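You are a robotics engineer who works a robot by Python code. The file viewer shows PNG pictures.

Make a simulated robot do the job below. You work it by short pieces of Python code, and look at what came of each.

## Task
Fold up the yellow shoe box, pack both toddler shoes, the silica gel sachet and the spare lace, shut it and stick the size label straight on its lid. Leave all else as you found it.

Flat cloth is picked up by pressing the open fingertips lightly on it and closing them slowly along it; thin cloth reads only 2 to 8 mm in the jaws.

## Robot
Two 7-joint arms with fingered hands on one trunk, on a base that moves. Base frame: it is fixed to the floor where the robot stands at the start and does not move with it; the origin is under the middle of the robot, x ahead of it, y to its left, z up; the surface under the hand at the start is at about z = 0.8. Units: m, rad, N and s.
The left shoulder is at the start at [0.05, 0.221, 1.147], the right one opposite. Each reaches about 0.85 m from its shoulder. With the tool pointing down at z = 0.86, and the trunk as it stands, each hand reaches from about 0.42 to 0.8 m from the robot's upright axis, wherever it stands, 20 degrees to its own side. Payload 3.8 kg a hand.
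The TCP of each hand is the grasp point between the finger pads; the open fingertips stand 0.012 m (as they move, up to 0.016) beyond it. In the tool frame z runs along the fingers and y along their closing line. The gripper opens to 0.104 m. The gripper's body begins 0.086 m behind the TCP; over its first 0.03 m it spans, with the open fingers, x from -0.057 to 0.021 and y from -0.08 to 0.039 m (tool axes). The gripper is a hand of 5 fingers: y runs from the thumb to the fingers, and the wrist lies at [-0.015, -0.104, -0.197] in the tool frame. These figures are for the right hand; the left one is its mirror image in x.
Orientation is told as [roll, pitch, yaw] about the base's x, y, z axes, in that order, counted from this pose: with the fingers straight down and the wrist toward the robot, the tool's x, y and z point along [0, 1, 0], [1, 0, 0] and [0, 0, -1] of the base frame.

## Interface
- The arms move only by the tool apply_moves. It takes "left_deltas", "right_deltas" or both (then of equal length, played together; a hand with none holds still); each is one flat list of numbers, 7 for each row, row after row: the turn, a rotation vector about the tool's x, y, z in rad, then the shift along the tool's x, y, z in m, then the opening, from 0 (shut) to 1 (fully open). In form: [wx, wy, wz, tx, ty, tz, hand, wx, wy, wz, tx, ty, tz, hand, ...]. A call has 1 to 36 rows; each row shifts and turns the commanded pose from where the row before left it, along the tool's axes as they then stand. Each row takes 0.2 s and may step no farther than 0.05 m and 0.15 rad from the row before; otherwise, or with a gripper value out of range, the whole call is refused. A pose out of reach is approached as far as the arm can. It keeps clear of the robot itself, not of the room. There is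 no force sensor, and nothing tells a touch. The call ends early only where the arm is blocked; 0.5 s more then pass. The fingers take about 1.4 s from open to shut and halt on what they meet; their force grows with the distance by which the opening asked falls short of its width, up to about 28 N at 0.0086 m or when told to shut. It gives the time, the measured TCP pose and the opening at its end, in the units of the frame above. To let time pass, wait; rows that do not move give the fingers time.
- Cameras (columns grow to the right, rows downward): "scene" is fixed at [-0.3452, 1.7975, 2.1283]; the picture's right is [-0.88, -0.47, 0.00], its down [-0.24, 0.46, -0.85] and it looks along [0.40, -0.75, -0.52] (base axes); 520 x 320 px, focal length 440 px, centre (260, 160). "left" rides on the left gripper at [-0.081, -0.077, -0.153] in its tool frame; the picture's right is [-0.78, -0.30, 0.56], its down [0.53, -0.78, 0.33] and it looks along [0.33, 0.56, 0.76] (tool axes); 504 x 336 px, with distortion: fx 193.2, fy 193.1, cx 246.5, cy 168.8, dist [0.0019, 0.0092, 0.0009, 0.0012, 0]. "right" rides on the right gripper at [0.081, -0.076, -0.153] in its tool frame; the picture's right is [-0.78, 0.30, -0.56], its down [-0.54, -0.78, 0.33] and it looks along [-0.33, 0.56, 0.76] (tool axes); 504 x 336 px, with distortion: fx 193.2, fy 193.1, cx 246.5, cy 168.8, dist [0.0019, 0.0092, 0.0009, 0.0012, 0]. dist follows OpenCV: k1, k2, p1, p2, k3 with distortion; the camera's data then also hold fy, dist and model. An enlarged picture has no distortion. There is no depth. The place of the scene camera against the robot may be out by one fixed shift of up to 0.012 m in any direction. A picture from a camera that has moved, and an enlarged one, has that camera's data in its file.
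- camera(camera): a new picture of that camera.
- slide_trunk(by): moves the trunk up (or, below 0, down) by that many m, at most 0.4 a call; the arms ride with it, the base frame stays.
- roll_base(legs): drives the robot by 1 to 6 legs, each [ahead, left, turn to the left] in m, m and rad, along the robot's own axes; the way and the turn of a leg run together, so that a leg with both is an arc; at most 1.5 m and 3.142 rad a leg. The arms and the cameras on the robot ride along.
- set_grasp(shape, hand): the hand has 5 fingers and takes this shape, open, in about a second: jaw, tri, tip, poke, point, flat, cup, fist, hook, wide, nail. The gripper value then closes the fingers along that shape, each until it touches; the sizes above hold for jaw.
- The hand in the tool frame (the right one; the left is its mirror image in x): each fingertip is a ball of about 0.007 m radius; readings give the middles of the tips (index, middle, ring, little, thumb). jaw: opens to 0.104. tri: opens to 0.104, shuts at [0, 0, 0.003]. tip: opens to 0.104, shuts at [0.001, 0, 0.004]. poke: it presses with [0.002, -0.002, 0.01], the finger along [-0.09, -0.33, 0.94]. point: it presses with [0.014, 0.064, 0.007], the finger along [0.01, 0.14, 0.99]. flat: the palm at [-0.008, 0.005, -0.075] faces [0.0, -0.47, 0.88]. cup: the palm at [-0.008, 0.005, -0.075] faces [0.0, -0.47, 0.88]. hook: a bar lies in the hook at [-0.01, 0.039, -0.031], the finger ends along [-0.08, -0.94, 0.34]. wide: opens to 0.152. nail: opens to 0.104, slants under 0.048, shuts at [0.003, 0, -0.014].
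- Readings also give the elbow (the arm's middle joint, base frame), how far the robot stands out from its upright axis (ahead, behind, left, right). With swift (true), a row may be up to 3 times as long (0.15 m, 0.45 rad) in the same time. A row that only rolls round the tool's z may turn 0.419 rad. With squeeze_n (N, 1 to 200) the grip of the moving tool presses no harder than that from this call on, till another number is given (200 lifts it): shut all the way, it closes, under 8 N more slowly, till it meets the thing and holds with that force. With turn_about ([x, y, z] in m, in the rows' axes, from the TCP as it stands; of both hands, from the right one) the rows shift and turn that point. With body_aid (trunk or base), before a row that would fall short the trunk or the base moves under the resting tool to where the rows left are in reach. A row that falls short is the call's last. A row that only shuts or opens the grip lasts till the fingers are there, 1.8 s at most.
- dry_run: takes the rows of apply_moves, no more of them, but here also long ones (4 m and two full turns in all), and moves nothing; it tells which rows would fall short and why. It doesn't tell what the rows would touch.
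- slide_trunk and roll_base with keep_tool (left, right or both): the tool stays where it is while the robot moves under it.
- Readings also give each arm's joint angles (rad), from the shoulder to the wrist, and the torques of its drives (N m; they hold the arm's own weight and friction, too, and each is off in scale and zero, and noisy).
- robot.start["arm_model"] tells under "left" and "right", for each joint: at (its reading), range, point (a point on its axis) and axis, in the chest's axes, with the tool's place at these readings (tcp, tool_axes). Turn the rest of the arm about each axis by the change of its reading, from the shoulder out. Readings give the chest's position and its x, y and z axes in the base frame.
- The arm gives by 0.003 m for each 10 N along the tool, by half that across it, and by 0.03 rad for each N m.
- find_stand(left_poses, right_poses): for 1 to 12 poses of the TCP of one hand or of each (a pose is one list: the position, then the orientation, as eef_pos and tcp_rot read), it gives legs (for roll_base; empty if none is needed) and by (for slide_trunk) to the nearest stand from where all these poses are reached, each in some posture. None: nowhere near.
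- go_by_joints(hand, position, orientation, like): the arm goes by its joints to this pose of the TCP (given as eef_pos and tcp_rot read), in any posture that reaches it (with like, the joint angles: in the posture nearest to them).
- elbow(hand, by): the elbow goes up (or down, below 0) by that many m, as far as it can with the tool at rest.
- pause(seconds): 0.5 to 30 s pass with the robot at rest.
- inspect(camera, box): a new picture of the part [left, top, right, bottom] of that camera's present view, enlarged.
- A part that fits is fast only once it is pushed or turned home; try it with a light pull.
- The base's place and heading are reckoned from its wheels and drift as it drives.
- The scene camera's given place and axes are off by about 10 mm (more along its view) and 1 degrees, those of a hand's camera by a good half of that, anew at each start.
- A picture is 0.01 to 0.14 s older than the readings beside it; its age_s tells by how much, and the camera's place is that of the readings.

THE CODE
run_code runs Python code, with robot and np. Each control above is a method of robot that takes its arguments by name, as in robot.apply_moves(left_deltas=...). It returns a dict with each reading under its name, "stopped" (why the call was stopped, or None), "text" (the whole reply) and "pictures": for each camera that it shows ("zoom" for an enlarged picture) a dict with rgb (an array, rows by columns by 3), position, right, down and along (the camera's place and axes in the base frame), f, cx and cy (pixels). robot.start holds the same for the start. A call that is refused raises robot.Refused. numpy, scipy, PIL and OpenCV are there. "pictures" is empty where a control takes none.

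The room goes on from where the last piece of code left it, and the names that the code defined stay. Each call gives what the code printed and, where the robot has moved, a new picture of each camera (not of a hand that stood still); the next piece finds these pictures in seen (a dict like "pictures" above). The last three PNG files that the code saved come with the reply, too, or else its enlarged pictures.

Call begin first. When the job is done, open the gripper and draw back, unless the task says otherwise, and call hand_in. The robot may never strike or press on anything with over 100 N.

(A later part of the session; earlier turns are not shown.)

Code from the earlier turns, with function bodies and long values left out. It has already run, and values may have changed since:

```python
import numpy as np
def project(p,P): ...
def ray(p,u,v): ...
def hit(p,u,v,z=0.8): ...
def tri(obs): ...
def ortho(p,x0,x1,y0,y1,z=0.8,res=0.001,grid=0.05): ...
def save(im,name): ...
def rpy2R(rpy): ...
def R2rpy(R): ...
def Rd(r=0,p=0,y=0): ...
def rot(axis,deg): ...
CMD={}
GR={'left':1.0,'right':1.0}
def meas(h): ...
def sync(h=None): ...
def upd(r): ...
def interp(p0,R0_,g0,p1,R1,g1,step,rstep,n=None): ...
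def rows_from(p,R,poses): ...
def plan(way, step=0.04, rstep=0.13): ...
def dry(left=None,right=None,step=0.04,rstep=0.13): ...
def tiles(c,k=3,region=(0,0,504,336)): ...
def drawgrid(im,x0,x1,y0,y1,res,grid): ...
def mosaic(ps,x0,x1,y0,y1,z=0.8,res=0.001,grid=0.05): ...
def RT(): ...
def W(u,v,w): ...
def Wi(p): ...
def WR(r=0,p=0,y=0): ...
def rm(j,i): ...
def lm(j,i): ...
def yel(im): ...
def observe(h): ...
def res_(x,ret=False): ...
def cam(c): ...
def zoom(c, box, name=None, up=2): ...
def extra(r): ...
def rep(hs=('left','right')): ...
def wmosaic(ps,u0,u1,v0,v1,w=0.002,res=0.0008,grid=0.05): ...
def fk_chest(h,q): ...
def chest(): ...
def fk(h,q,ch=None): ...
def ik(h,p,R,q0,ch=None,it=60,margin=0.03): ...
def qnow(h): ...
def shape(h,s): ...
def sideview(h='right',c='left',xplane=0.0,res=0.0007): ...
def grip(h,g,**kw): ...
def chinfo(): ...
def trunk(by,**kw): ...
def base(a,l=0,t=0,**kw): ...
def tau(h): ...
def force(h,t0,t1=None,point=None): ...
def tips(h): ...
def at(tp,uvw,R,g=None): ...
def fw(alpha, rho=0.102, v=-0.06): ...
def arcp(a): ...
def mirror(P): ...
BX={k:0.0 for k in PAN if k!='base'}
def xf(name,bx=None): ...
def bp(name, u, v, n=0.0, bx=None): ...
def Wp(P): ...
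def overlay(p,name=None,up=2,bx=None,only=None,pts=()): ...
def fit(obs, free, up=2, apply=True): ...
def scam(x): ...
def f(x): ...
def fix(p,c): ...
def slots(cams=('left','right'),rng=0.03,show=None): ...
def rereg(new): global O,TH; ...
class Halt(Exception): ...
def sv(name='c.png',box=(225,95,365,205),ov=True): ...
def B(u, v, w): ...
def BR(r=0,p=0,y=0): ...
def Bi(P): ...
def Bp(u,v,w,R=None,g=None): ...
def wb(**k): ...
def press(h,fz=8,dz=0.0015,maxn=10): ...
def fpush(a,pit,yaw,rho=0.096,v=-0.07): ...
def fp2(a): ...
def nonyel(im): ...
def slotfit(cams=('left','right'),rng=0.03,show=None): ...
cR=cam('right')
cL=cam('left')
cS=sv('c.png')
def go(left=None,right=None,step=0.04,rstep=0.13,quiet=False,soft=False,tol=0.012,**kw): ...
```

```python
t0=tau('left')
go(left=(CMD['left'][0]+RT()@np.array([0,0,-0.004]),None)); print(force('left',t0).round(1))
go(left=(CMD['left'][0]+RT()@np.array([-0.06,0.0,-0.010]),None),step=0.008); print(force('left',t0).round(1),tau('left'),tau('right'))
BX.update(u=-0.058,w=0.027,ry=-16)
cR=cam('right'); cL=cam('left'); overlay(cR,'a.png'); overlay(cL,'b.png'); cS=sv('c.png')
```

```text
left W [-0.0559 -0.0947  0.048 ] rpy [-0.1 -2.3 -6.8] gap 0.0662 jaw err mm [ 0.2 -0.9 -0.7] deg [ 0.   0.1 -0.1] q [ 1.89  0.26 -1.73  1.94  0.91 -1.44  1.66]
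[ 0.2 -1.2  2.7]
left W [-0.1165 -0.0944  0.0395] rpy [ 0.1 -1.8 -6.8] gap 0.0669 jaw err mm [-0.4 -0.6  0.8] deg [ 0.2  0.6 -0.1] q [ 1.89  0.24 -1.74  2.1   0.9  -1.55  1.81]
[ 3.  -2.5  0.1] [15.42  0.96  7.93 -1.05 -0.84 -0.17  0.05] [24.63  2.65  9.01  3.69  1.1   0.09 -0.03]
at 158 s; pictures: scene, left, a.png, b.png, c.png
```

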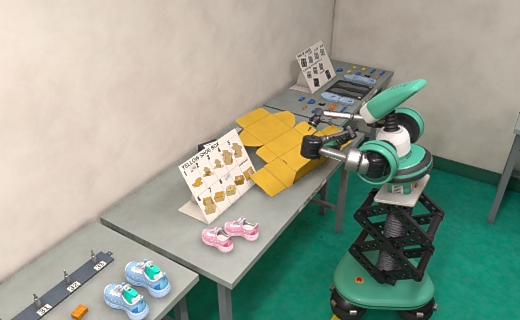

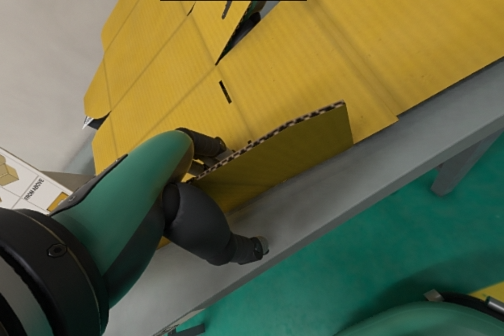

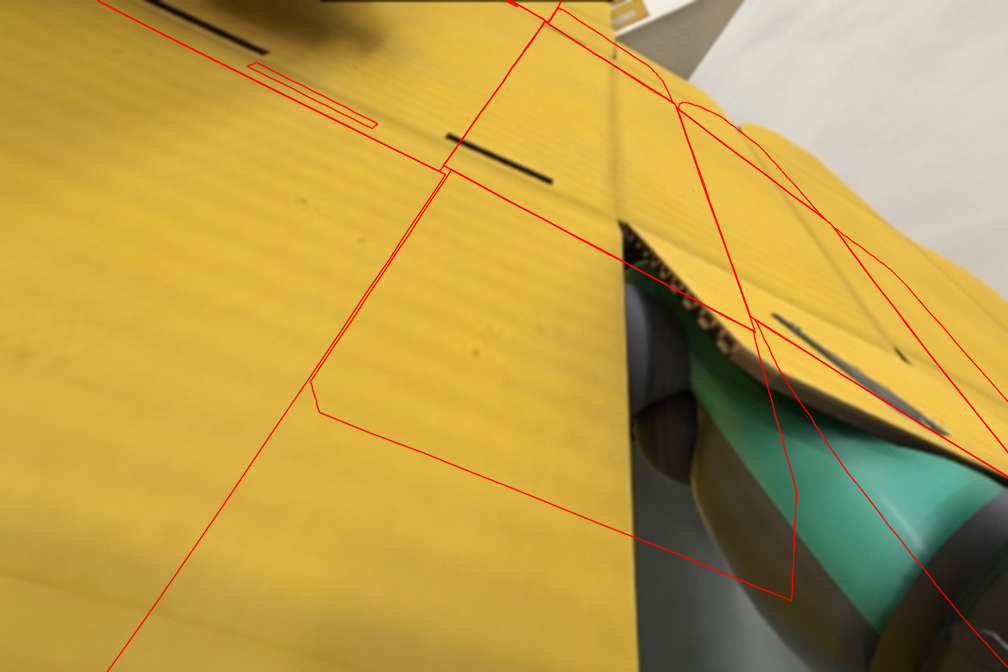

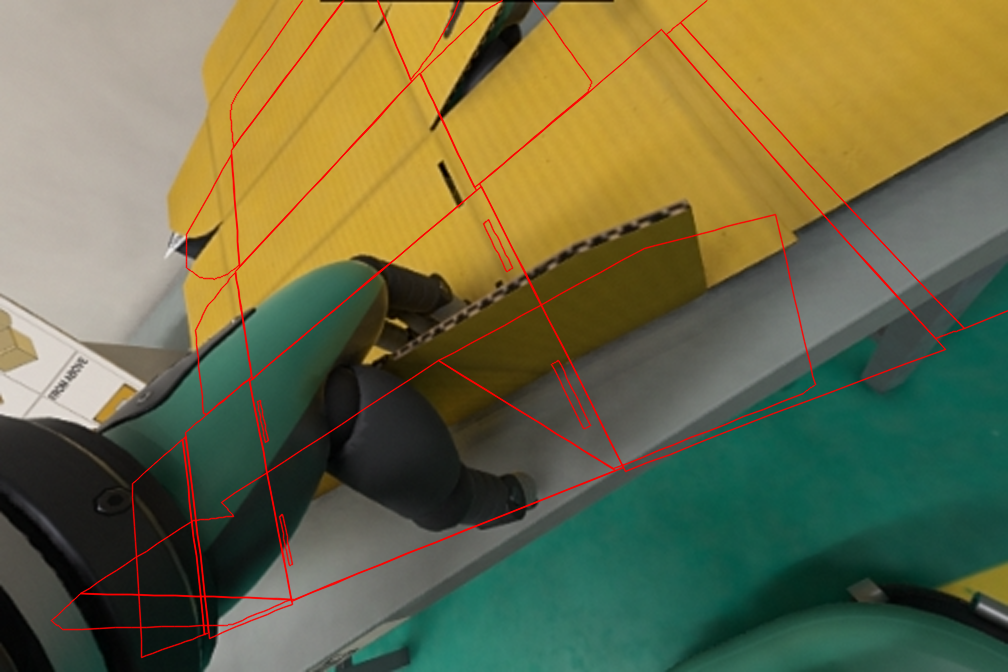

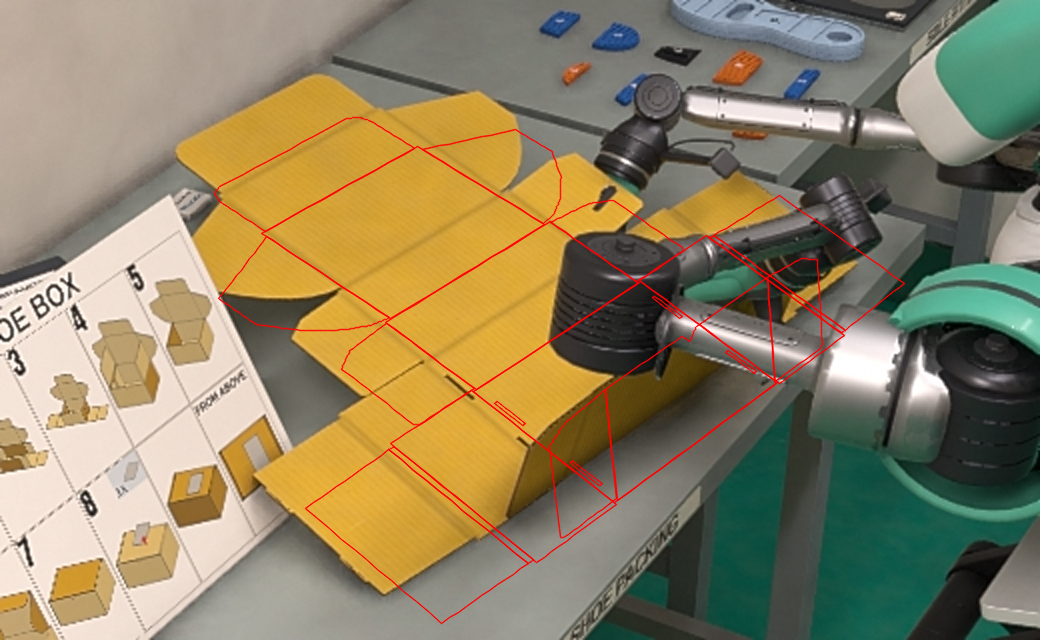

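```python
go(left=(W(-0.113,-0.085,0.078),WR(0,0,-12)),step=0.015)
grip('left',0.0,squeeze_n=20)
go(left=(W(-0.160,-0.080,0.078),WR(0,0,-12)),step=0.01)
BX.update(u=-0.058,w=0.027,ry=-16,F=105)
cR=cam('right'); cL=cam('left'); overlay(cR,'a.png'); overlay(cL,'b.png'); cS=sv('c.png')
```

```text
left W [-0.1122 -0.0845  0.0784] rpy [  0.1   0.7 -12.1] gap 0.0669 jaw err mm [0.8 0.5 0.4] deg [ 0.3  0.6 -0.1] q [ 1.94  0.32 -1.65  2.12  1.03 -1.5   1.64]
left W [-0.1602 -0.0817  0.0794] rpy [  0.1   0.6 -11.9] gap 0.0009 jaw err mm [-0.2 -1.7  1.4] deg [0.2 0.5 0.1] q [ 1.95  0.3  -1.64  2.25  1.04 -1.58  1.76]
at 164 s; pictures: scene, left, a.png, b.png, c.png
```

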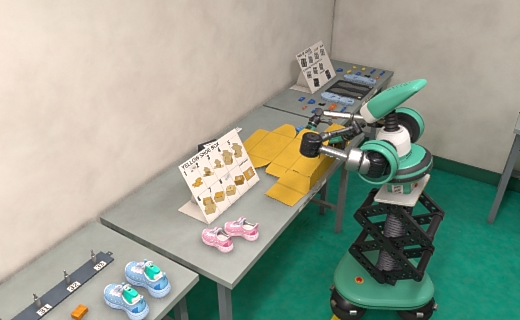

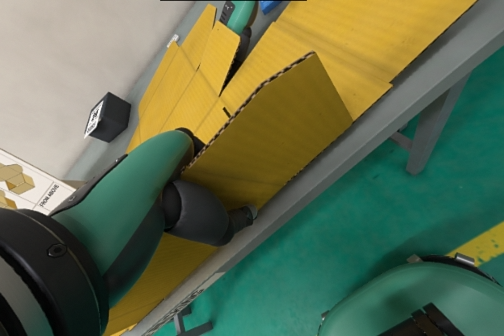

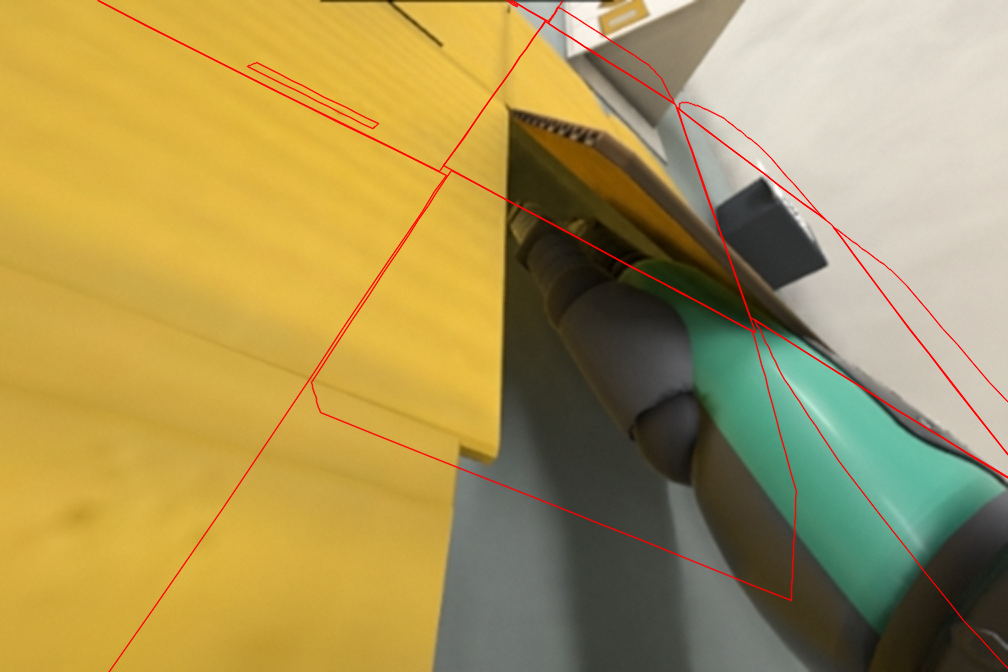

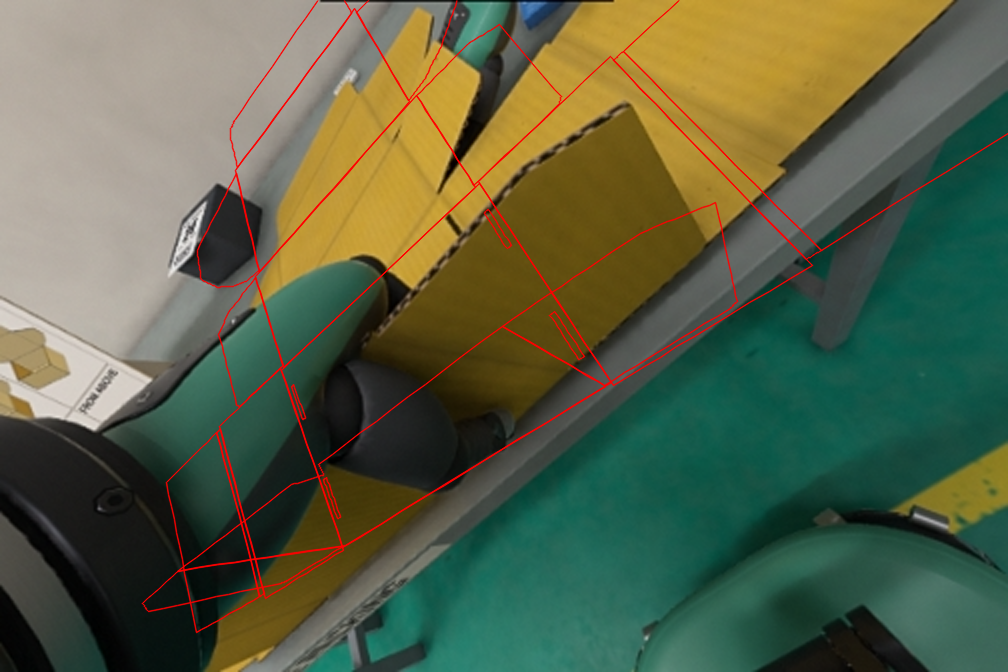

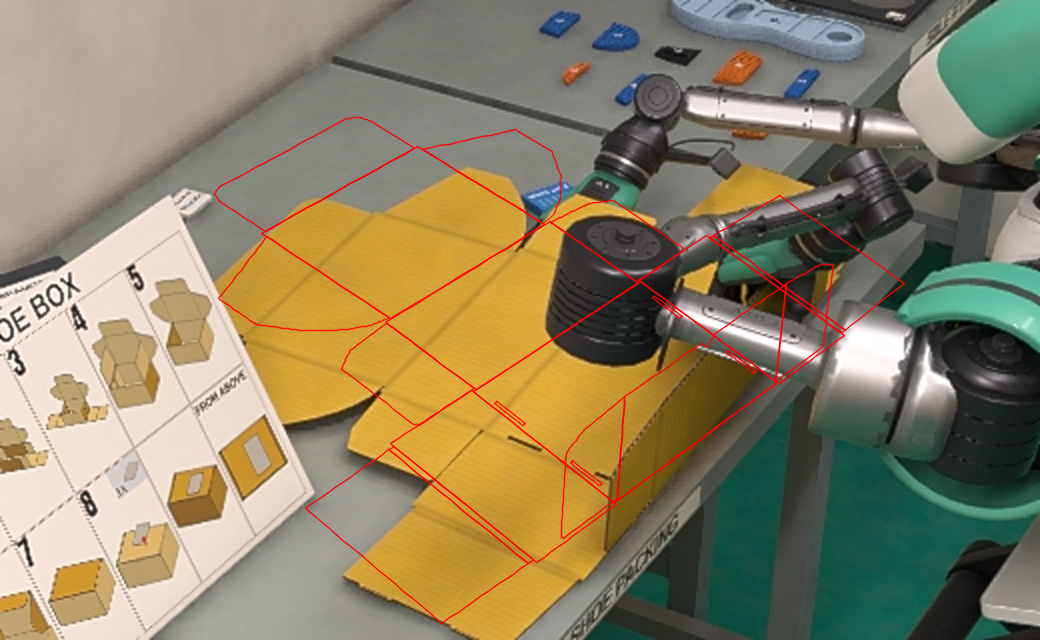

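```python
go(left=(W(-0.158,-0.080,0.066),None),step=0.01)
grip('left',0.6,squeeze_n=200)
go(left=(W(-0.158,-0.080,0.20),None),step=0.02)
BX.update(u=-0.05,v=-0.005,w=0.04,th=2,ry=0,rx=-10,F=90,B=0,lid=0)
cR=cam('right'); cL=cam('left'); overlay(cR,'a.png'); overlay(cL,'b.png'); cS=sv('c.png')
```

```text
left W [-0.1573 -0.0804  0.0669] rpy [  0.1   0.6 -11.9] gap 0.0014 jaw err mm [ 0.7 -0.4  0.9] deg [0.2 0.5 0.1] q [ 1.93  0.3  -1.67  2.24  1.   -1.57  1.77]
left W [-0.1546 -0.0807  0.2002] rpy [  0.1   0.7 -11.9] gap 0.0638 jaw err mm [ 3.4 -0.7  0.2] deg [0.2 0.7 0.1] q [ 2.1   0.31 -1.37  2.15  1.33 -1.7   1.61]
at 168 s; pictures: scene, left, a.png, b.png, c.png
```

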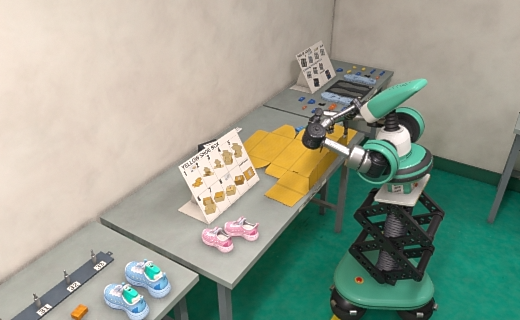

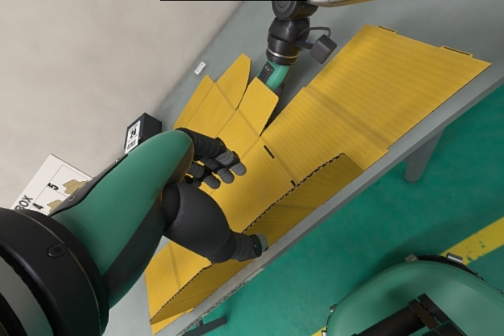

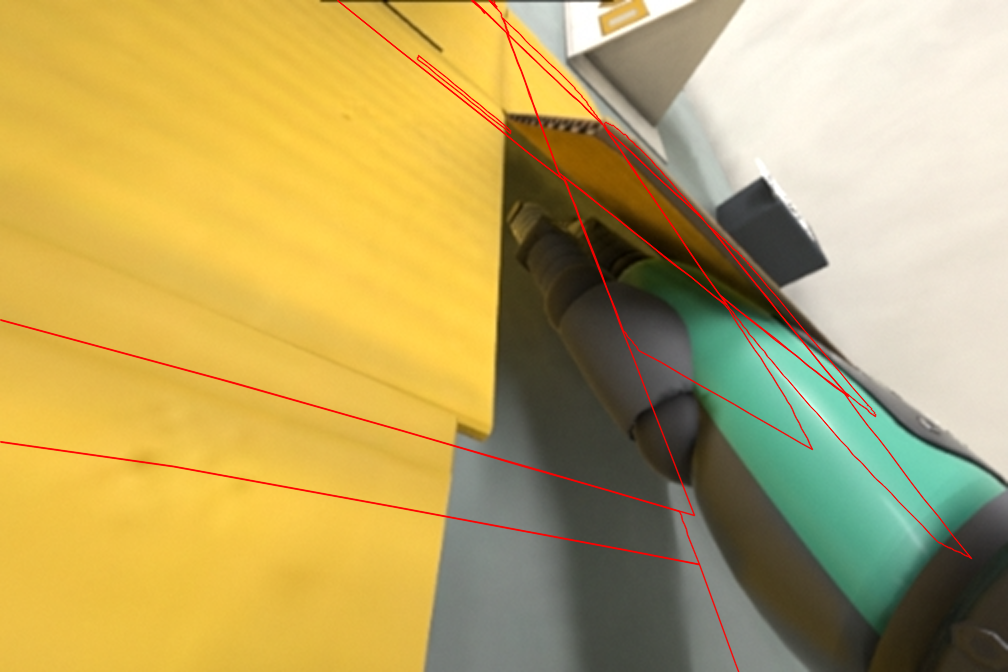

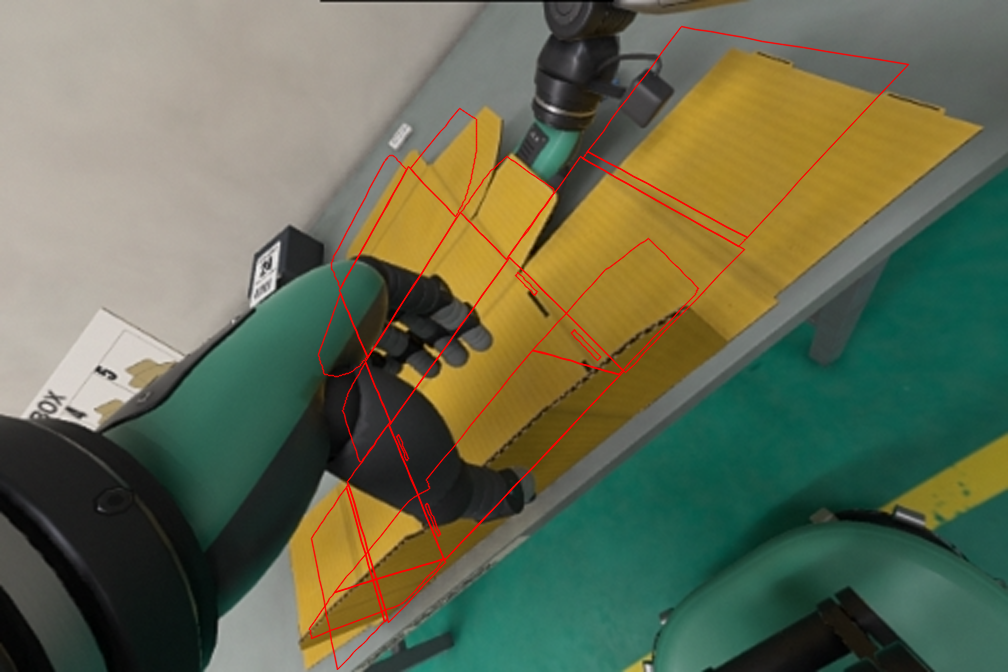

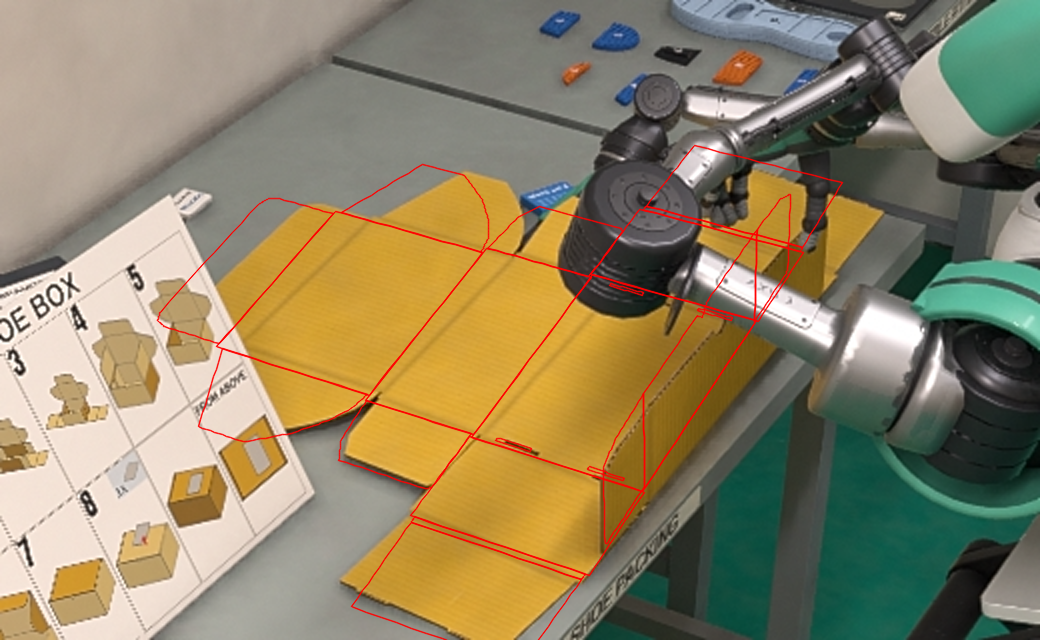

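```python
fit([(cS,'iL',0.081,0.363,340,580),(cS,'eBL',0.183,0.207,344,454),(cS,'base',0.0464,0.122,522,448),(cS,'dR',0.327,-0.2225,466,172),(cS,'iR',-0.081,-0.363,883,210),(cS,'lid',0.2015,0.117,378,395),(cS,'eFL',-0.183,0.207,603,480),(cS,'eFL',-0.0885,0.205,605,550),
 (cR,'B',0.0885,-0.125,507,112),(cR,'sR',0.088,-0.243,491,437),(cL,'base',0.064,-0.122,529,294),(cL,'base',0.029,-0.122,548,316),(cL,'eFR',-0.183,-0.207,688,307),(cL,'sR',-0.088,-0.243,776,303),(cL,'iR',-0.081,-0.363,982,128),(cL,'iR',0.081,-0.363,731,49),(cL,'eBR',0.183,-0.207,512,156),(cL,'eBR',0.09,-0.206,558,195),(cL,'dR',0.327,-0.2225,484,107)],['u','v','w','th','ry','rx','B','F','eBR','sL','sR'])
for k,u,v in [('F',-0.2,-0.06),('base',-0.086,-0.06),('base',0,-0.06),('base',0.086,-0.06),('B',0.086,-0.125),('B',0.2,-0.125),('eBR',0.0885,-0.207),('sR',0.088,-0.243)]: print(k,u,v,bp(k,u,v).round(3))
print(tips('right').round(3))
```

```text
{'u': -0.0698, 'v': 0.0034, 'w': 0.042, 'th': -2.4323, 'ry': -1.3811, 'rx': -9.6747, 'B': -3.4815, 'F': 87.2692, 'eBR': 15.9166, 'sL': 5.4164, 'sR': -2.7293} res mm [-0.4  0.   1.2  1.6 -1.6 -1.3 -3.5 -1.3 -2.2  1.2  4.5 -1.7  0.7 -1.9
 -3.4  2.6 -0.9  0.  -1.5  0.8 -1.4 -1.9 -1.3  0.2 -0.4  0.7  1.8  0.5
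  1.3 -0.6 -1.  -0.3  0.3 -1.1 -0.7  2.4  0.7  1.2]
F -0.2 -0.06 [-0.166 -0.033  0.162]
base -0.086 -0.06 [-0.158 -0.052  0.05 ]
base 0 -0.06 [-0.073 -0.056  0.052]
base 0.086 -0.06 [ 0.013 -0.059  0.054]
B 0.086 -0.125 [ 0.01  -0.123  0.065]
B 0.2 -0.125 [ 0.124 -0.129  0.061]
eBR 0.0885 -0.207 [ 0.01  -0.197  0.1  ]
sR 0.088 -0.243 [ 0.007 -0.24   0.08 ]
[[ 0.081 -0.09   0.022]
 [ 0.104 -0.083  0.017]
 [ 0.124 -0.096  0.02 ]
 [ 0.143 -0.123  0.029]
 [ 0.046 -0.126  0.039]]
at 168 s; pictures: none, as the robot has not moved
```

```python
RL=WR(0,-1,-12)
go(left=[(W(-0.158,-0.07,0.215),RL,0.6),(W(-0.055,-0.06,0.215),RL,0.35),(W(-0.055,-0.06,0.075),RL,0.35)])
t0=tau('left'); tr=tau('right')
for w in (0.06,0.045,0.033,0.024,0.019):
    go(left=(W(-0.055,-0.06,w),RL),step=0.008,quiet=True)
    F=force('left',t0); print(w,Wi(meas('left')[0]).round(4),F.round(1),force('right',tr).round(1))
    if F[2]>12: break
BX.update(w=0.001,rx=0,ry=0,B=30,sL=0,sR=0,eBR=20)
cR=cam('right'); cL=cam('left'); overlay(cR,'a.png'); overlay(cL,'b.png'); cS=sv('c.png')
```

```text
left W [-0.0547 -0.0608  0.0735] rpy [  0.   -0.4 -12.1] gap 0.0376 jaw err mm [ 0.3 -0.8 -1.5] deg [ 0.1  0.6 -0.1] q [ 1.87  0.42 -1.63  2.03  0.96 -1.42  1.46]
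0.06 [-0.0544 -0.0609  0.0594] [-0.6  0.1  1.5] [ 0.1 -0.3 -0.2]
0.045 [-0.0547 -0.0603  0.0445] [-0.1  0.4  2.8] [ 0.1 -0.5 -0.6]
0.033 [-0.0542 -0.0622  0.0342] [1.6 0.  6.3] [ 0.4 -0.7 -4.1]
0.024 [-0.0526 -0.0624  0.0295] [ 1.5  1.6 13.9] [ 1.3 -2.2 -9.1]
at 174 s; pictures: scene, right, left, a.png, b.png, c.png
```

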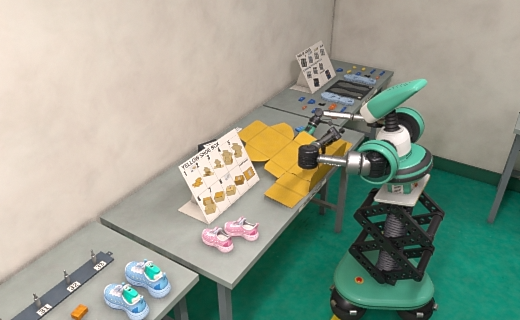

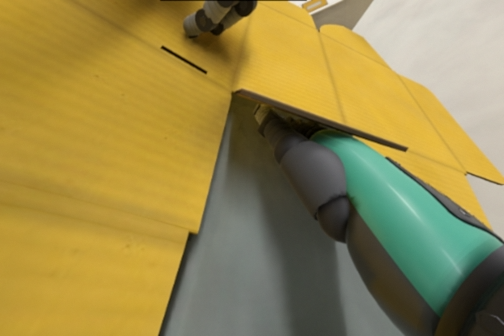

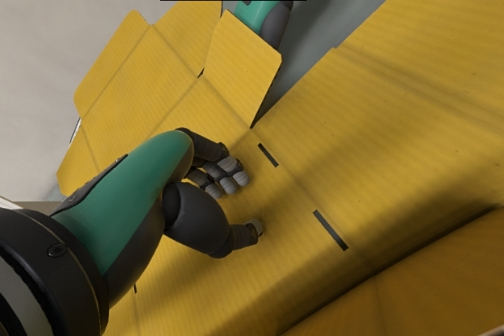

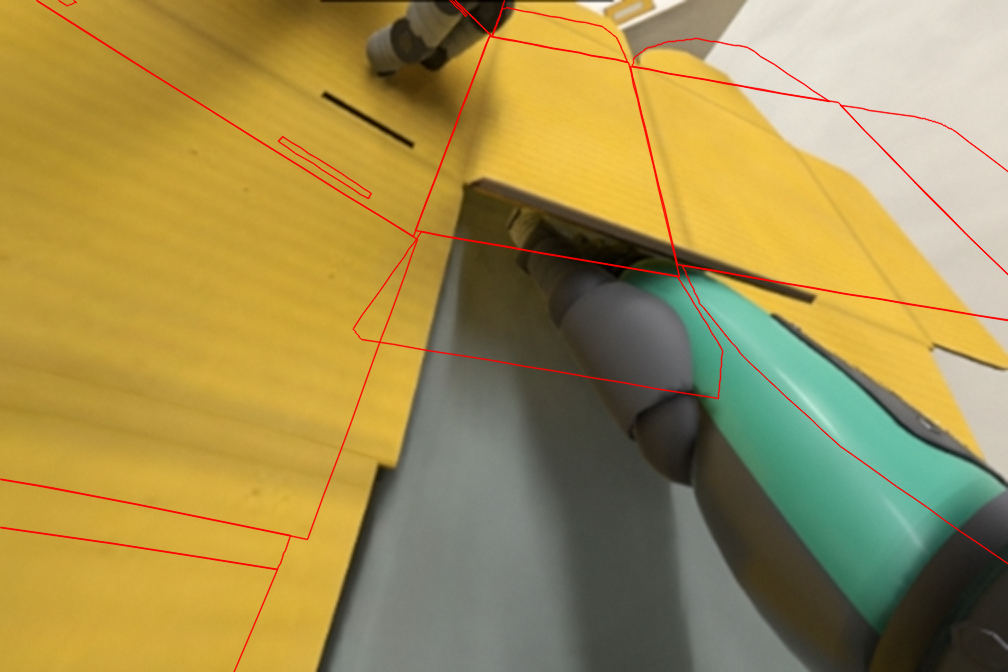

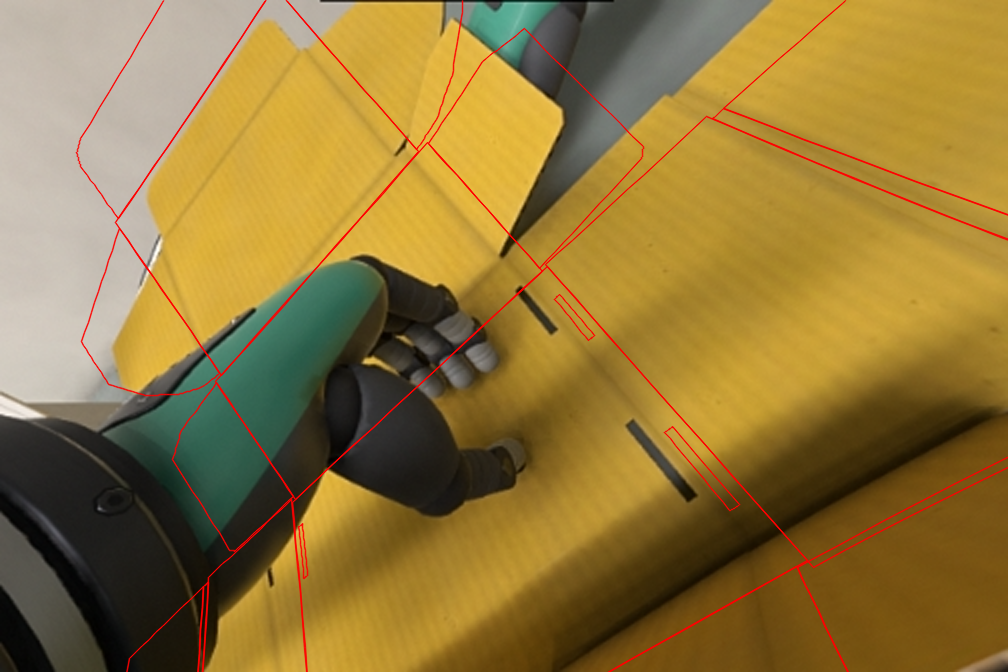

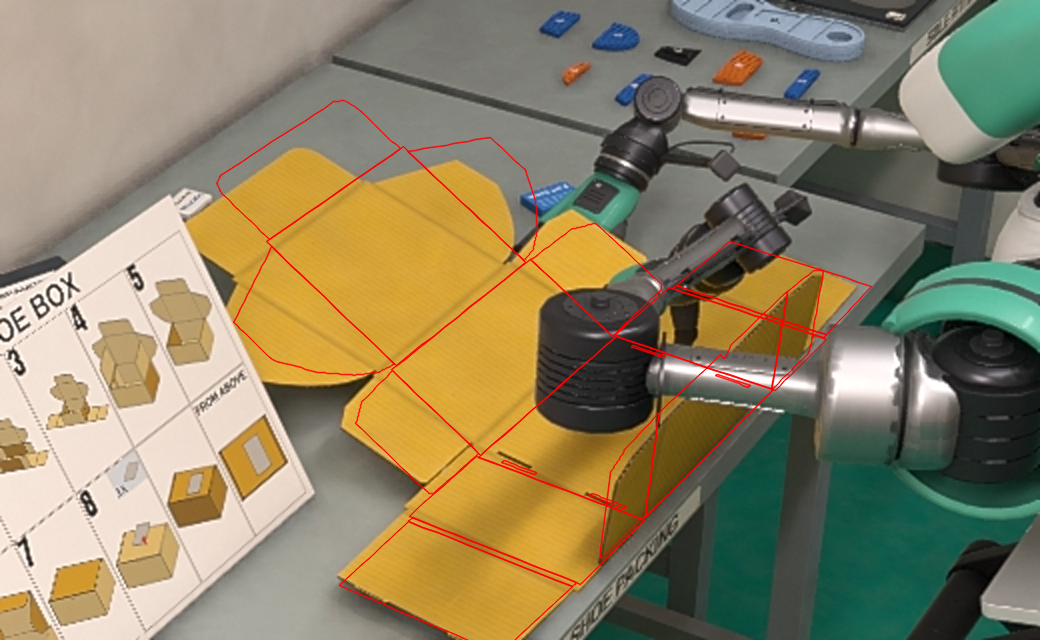

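```python
go(right=(CMD['right'][0]+RT()@np.array([0.04,0.015,0.003]),None),step=0.008)
print(force('left',t0).round(1),Wi(meas('left')[0]).round(4))
for w in (0.018,0.014,0.012,0.010):
    go(left=(W(-0.055,-0.06,w),RL),step=0.008,quiet=True)
    F=force('left',t0); print(w,Wi(meas('left')[0]).round(4),F.round(1))
    if F[2]>15: break
n=slotfit(('left',))
if n: BX.update(n)
print(Bi(tips('right')).round(3),Bi(tips('left')).round(3))
cR=cam('right'); cL=cam('left'); overlay(cR,'a.png'); overlay(cL,'b.png'); cS=sv('c.png')
```

```text
right W [ 0.1151 -0.166  -0.013 ] rpy [-0.2 -7.8 80.3] gap 0.0 flat err mm [-1.1  0.8  0.3] deg [-0.2 -0.1  0.3] q [ 1.35  0.57 -1.01  0.99  1.82 -1.27 -1.21]
[1.6 0.9 6. ] [-0.0542 -0.0603  0.0253]
0.018 [-0.0542 -0.0605  0.0199] [2.8 0.3 7.8]
0.014 [-0.0527 -0.06    0.0163] [2.8 0.9 8.8]
0.012 [-0.0538 -0.0606  0.0158] [ 2.6  1.  11.3]
0.01 [-0.0539 -0.0606  0.0154] [ 0.4  0.9 14.6]
too few slots []
[[ 0.193 -0.073  0.017]
 [ 0.216 -0.062  0.019]
 [ 0.237 -0.074  0.023]
 [ 0.257 -0.099  0.031]
 [ 0.165 -0.107  0.04 ]] [[ 0.042 -0.074  0.011]
 [ 0.045 -0.056  0.011]
 [ 0.049 -0.04   0.015]
 [ 0.053 -0.026  0.028]
 [-0.006 -0.058  0.012]]
at 178 s; pictures: scene, right, left, a.png, b.png, c.png
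```

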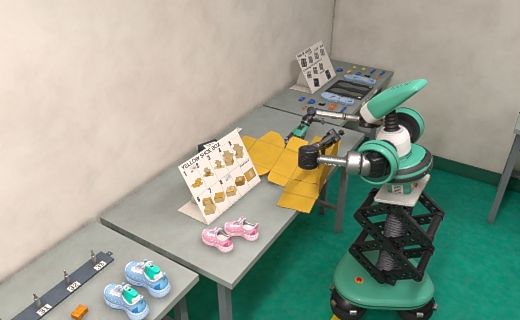

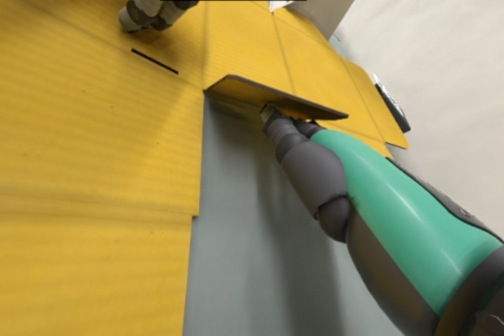

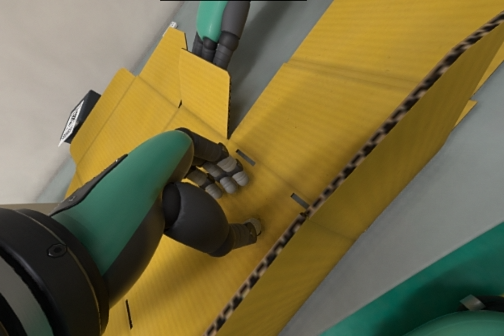

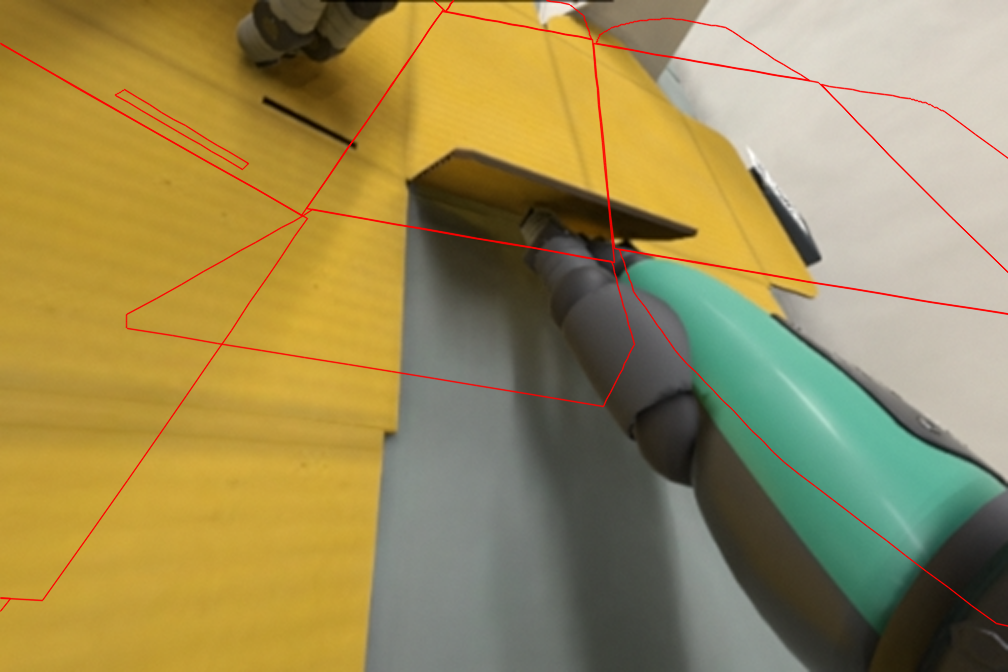

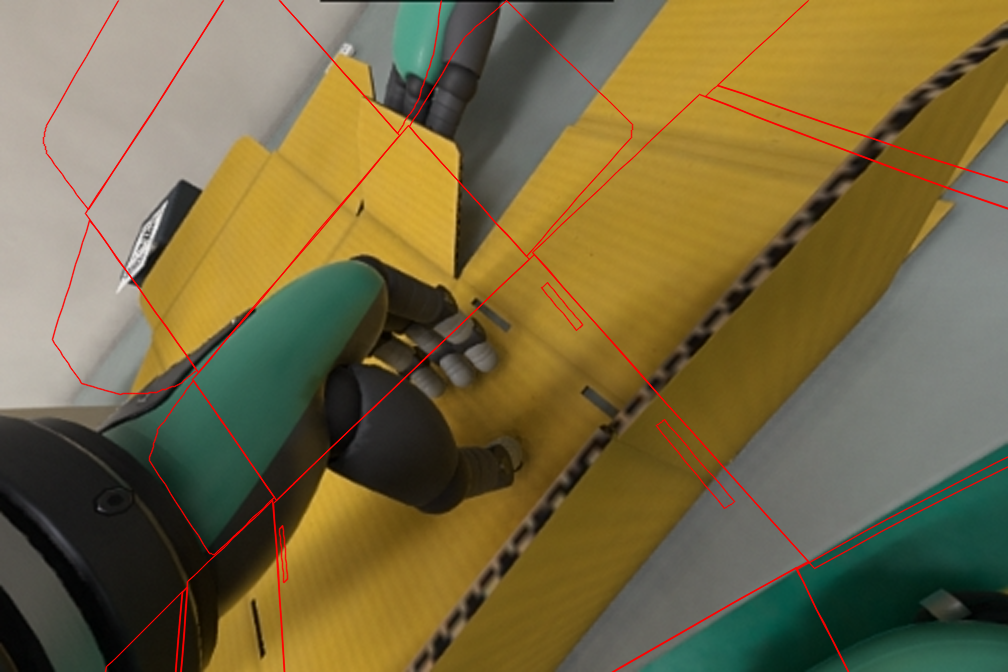

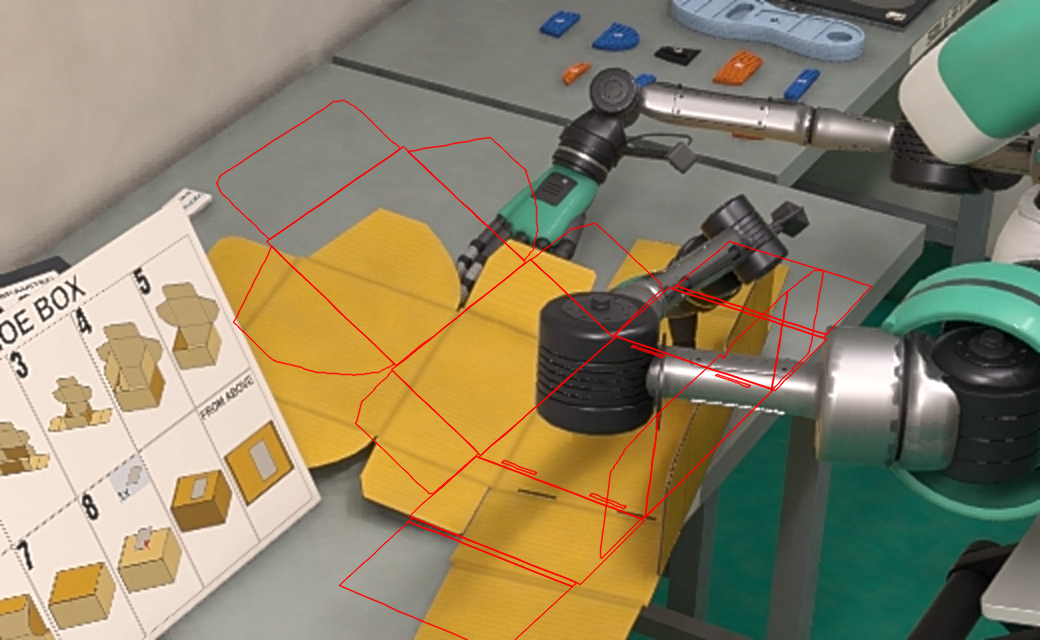

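```python
BX.update(th=16,v=0.02,u=-0.06,B=18)
fit([(cS,'eBL',0.183,0.207,361,499),(cS,'base',0.0464,0.122,537,494),(cS,'dR',0.327,-0.2225,380,209),(cS,'lid',0.2015,0.117,376,436),(cS,'eFL',-0.0885,0.205,660,572),
 (cR,'B',0.0885,-0.125,408,182),(cR,'sR',0.088,-0.243,398,432),(cR,'base',0.029,-0.122,263,99),(cR,'base',0.064,-0.122,356,146),(cR,'eBR',0.09,-0.206,460,151),(cR,'eBR',0.183,-0.207,696,233),(cL,'base',0.064,-0.122,473,301),(cL,'base',0.029,-0.122,509,327),(cL,'base',-0.029,-0.122,584,389),(cL,'base',-0.029,0.122,255,601),(cL,'base',-0.064,0.122,262,657),(cL,'eBR',0.09,-0.206,459,146),(cL,'dR',0.327,-0.2225,338,55)],['u','v','th','B','eBR','lid'])
for k,u,v in [('dL',0.327,0.2225),('dL',0.277,0.2225),('T',0.452,0.1),('B',0.086,-0.125),('B',0.2,-0.125),('iL',-0.081,0.363),('base',-0.086,0.129)]: print(k,u,v,bp(k,u,v).round(3))
print(Bi(tips('right')).round(3),Bi(tips('left')).round(3))
print('card corner now',Wi(hit(cS,320/2,499/2,0.803)).round(3),'before',Wi(hit(cS,315/2,493/2,0.803)).round(3))
overlay(cS,'c.png')
```

```text
{'u': -0.0426, 'v': 0.0183, 'th': 7.0151, 'B': 10.599, 'eBR': 58.4459, 'lid': 3.7276} res mm [-30.5 -24.  -33.1 -16.1   2.1  -9.4 -23.4 -19.7 -46.6  -9.9  14.5  21.8
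   4.6  21.7  19.7  26.   15.7  24.8  16.6   3.3  20.2  12.1   1.2 -18.1
  -2.2 -15.6  -6.2 -14.4  22.4  70.9  25.3  90.2 -11.9 -10.   38.8 -24.8]
dL 0.327 0.2225 [0.249 0.278 0.053]
dL 0.277 0.2225 [0.201 0.272 0.041]
T 0.452 0.1 [0.384 0.172 0.084]
B 0.086 -0.125 [ 0.058 -0.095  0.001]
B 0.2 -0.125 [ 0.169 -0.082  0.022]
iL -0.081 0.363 [-0.167  0.369  0.001]
base -0.086 0.129 [-0.144  0.136  0.001]
[[ 0.15  -0.115  0.017]
 [ 0.175 -0.108  0.019]
 [ 0.193 -0.123  0.023]
 [ 0.208 -0.151  0.031]
 [ 0.116 -0.144  0.04 ]] [[ 0.001 -0.091  0.011]
 [ 0.007 -0.074  0.011]
 [ 0.013 -0.059  0.015]
 [ 0.02  -0.046  0.028]
 [-0.044 -0.068  0.012]]
card corner now [0.107 0.266 0.003] before [0.116 0.26  0.003]
at 178 s; pictures: c.png
```

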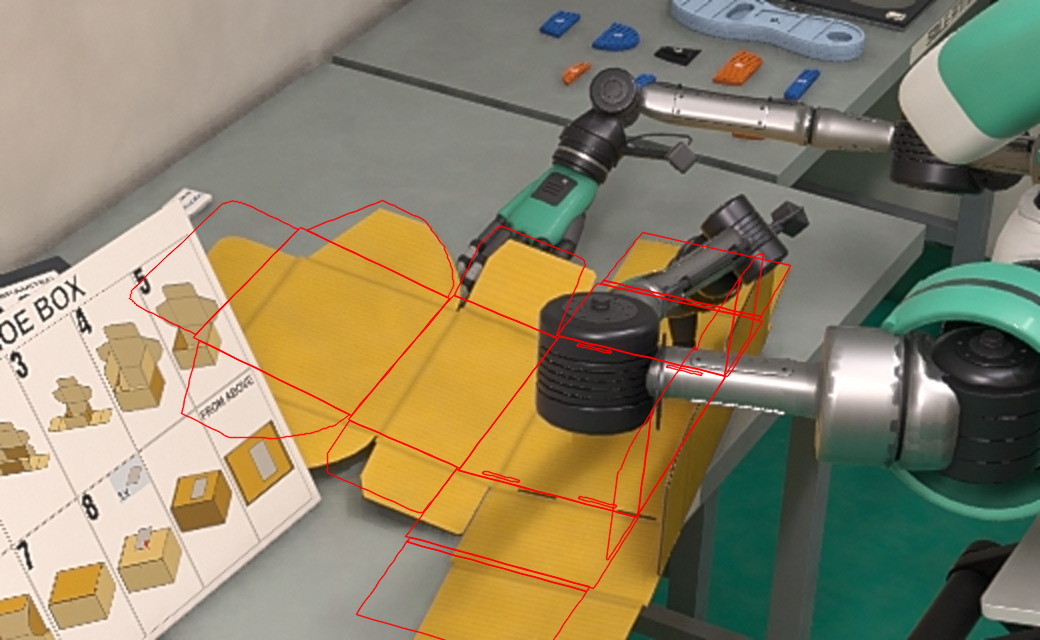

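```python
BX.update(th=16,v=0.02,u=-0.06,B=18,lid=0)
fit([(cS,'eBL',0.183,0.207,361,499),(cS,'base',0.0464,0.122,537,494),(cS,'dR',0.327,-0.2225,380,209),(cS,'lid',0.2015,0.117,376,436),(cS,'eFL',-0.0885,0.205,660,572),
 (cR,'B',0.0885,-0.125,408,182),(cR,'sR',0.088,-0.243,398,432),(cR,'base',0.029,-0.122,263,99),(cR,'base',0.064,-0.122,356,146),(cR,'eBR',0.09,-0.206,460,151),(cR,'eBR',0.183,-0.207,696,233),(cL,'base',0.064,-0.122,473,301),(cL,'base',0.029,-0.122,509,327),(cL,'base',-0.029,-0.122,584,389),(cL,'base',0.064,0.122,255,601),(cL,'base',0.029,0.122,262,657),(cL,'eBR',0.09,-0.206,459,146),(cL,'dR',0.327,-0.2225,338,55)],['u','v','th','B','eBR','lid'])
for k,u,v in [('dL',0.327,0.2225),('dL',0.277,0.2225),('T',0.452,0.1),('B',0.086,-0.125),('B',0.2,-0.125),('iL',-0.081,0.363),('base',-0.086,0.129)]: print(k,u,v,bp(k,u,v).round(3))
print(Bi(tips('right')).round(3),Bi(tips('left')).round(3))
overlay(cS,'c.png'); overlay(cR,'a.png')
```

```text
{'u': -0.0708, 'v': 0.0236, 'th': 11.7983, 'B': 11.5931, 'eBR': 47.928, 'lid': 8.305} res mm [ 1.3 -2.  -2.3 -0.4  0.1 -2.8  1.1  0.3 -4.6  2.  -0.3  1.6 -0.8  1.9
  0.5  5.9 -0.4  5.   0.3  0.8 -0.5  1.1  0.7  1.9 -0.1  2.6  1.1  2.
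  0.6  2.9  3.4  2.5 -1.8  4.2  0.7  1.4]
dL 0.327 0.2225 [0.194 0.306 0.067]
dL 0.277 0.2225 [0.148 0.297 0.05 ]
T 0.452 0.1 [0.334 0.21  0.109]
B 0.086 -0.125 [ 0.039 -0.081  0.001]
B 0.2 -0.125 [ 0.148 -0.058  0.024]
iL -0.081 0.363 [-0.224  0.362  0.001]
base -0.086 0.129 [-0.181  0.132  0.001]
[[ 0.166 -0.138  0.017]
 [ 0.191 -0.134  0.019]
 [ 0.208 -0.15   0.023]
 [ 0.221 -0.179  0.031]
 [ 0.13  -0.165  0.04 ]] [[ 0.02  -0.102  0.011]
 [ 0.027 -0.085  0.011]
 [ 0.035 -0.071  0.015]
 [ 0.042 -0.058  0.028]
 [-0.023 -0.075  0.012]]
at 178 s; pictures: c.png, a.png
```

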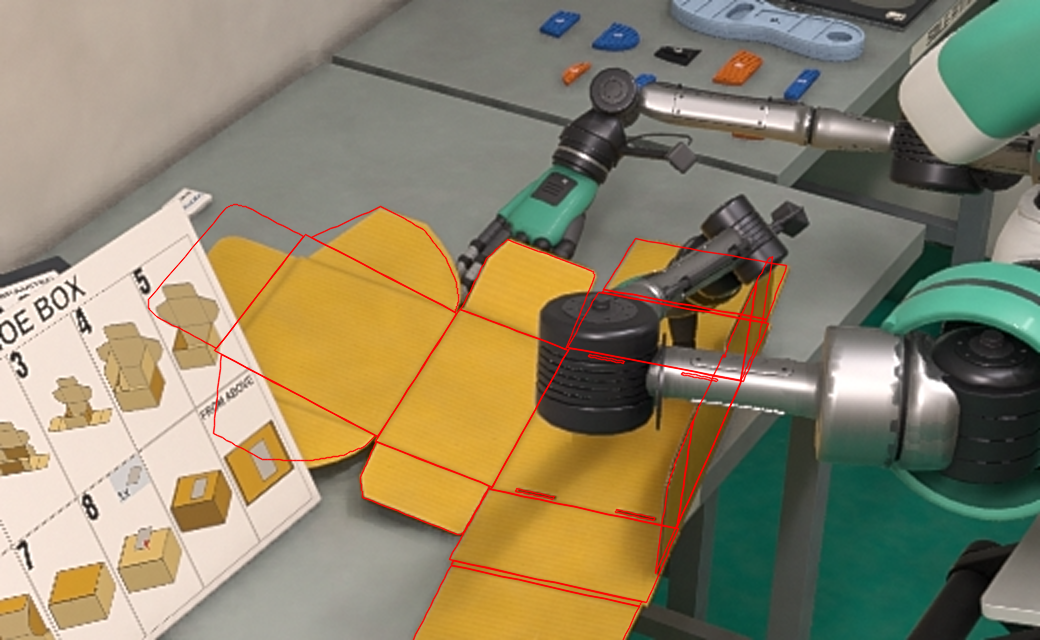

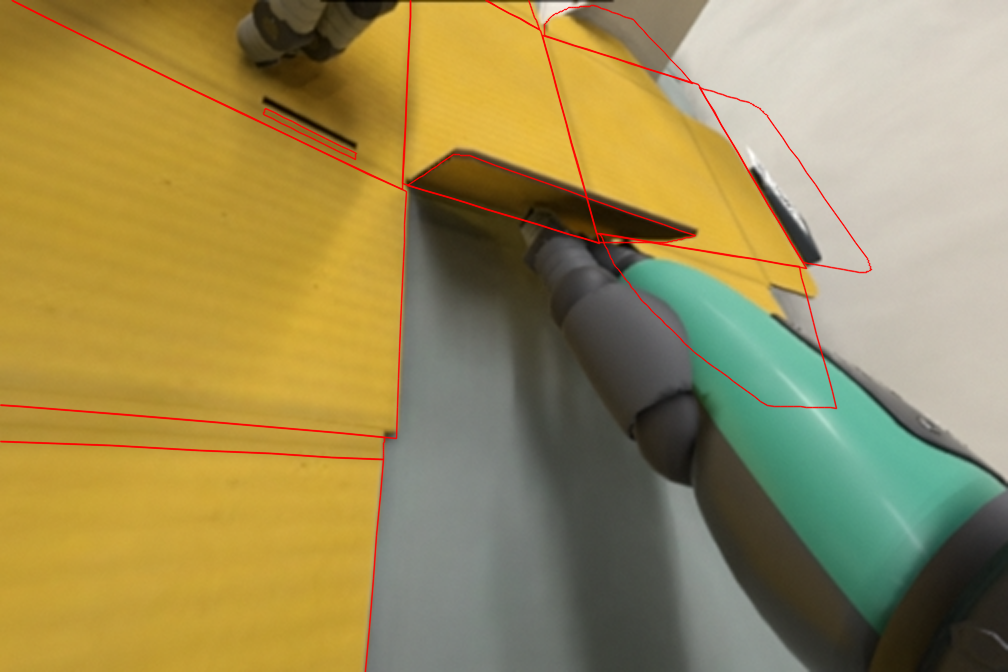

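```python
d=RT()@np.array([0.005,-0.06,0])
go(left=(CMD['left'][0]+d,None),right=(CMD['right'][0]+d,None),step=0.008)
BX.update(u=BX['u']+0.005,v=BX['v']-0.06,lid=0,dR=15)
n=slotfit(('left','right'))
cR=cam('right'); cL=cam('left'); overlay(cR,'a.png'); overlay(cL,'b.png'); cS=sv('c.png')
```

```text
left W [-0.0505 -0.1201  0.0151] rpy [ -0.2  -0.4 -12.1] gap 0.0363 jaw err mm [-0.5 -0.1  5.1] deg [-0.1  0.6 -0.1] q [ 1.77  0.21 -1.71  1.83  0.84 -1.37  1.53]
right W [ 0.1213 -0.2263 -0.0151] rpy [-0.2 -7.9 80.2] gap 0.0 flat err mm [ 0.   0.5 -1.8] deg [-0.1 -0.2  0.2] q [ 1.37  0.59 -0.97  0.83  1.84 -1.36 -1.36]
too few slots []
at 181 s; pictures: scene, right, left, a.png, b.png, c.png
```

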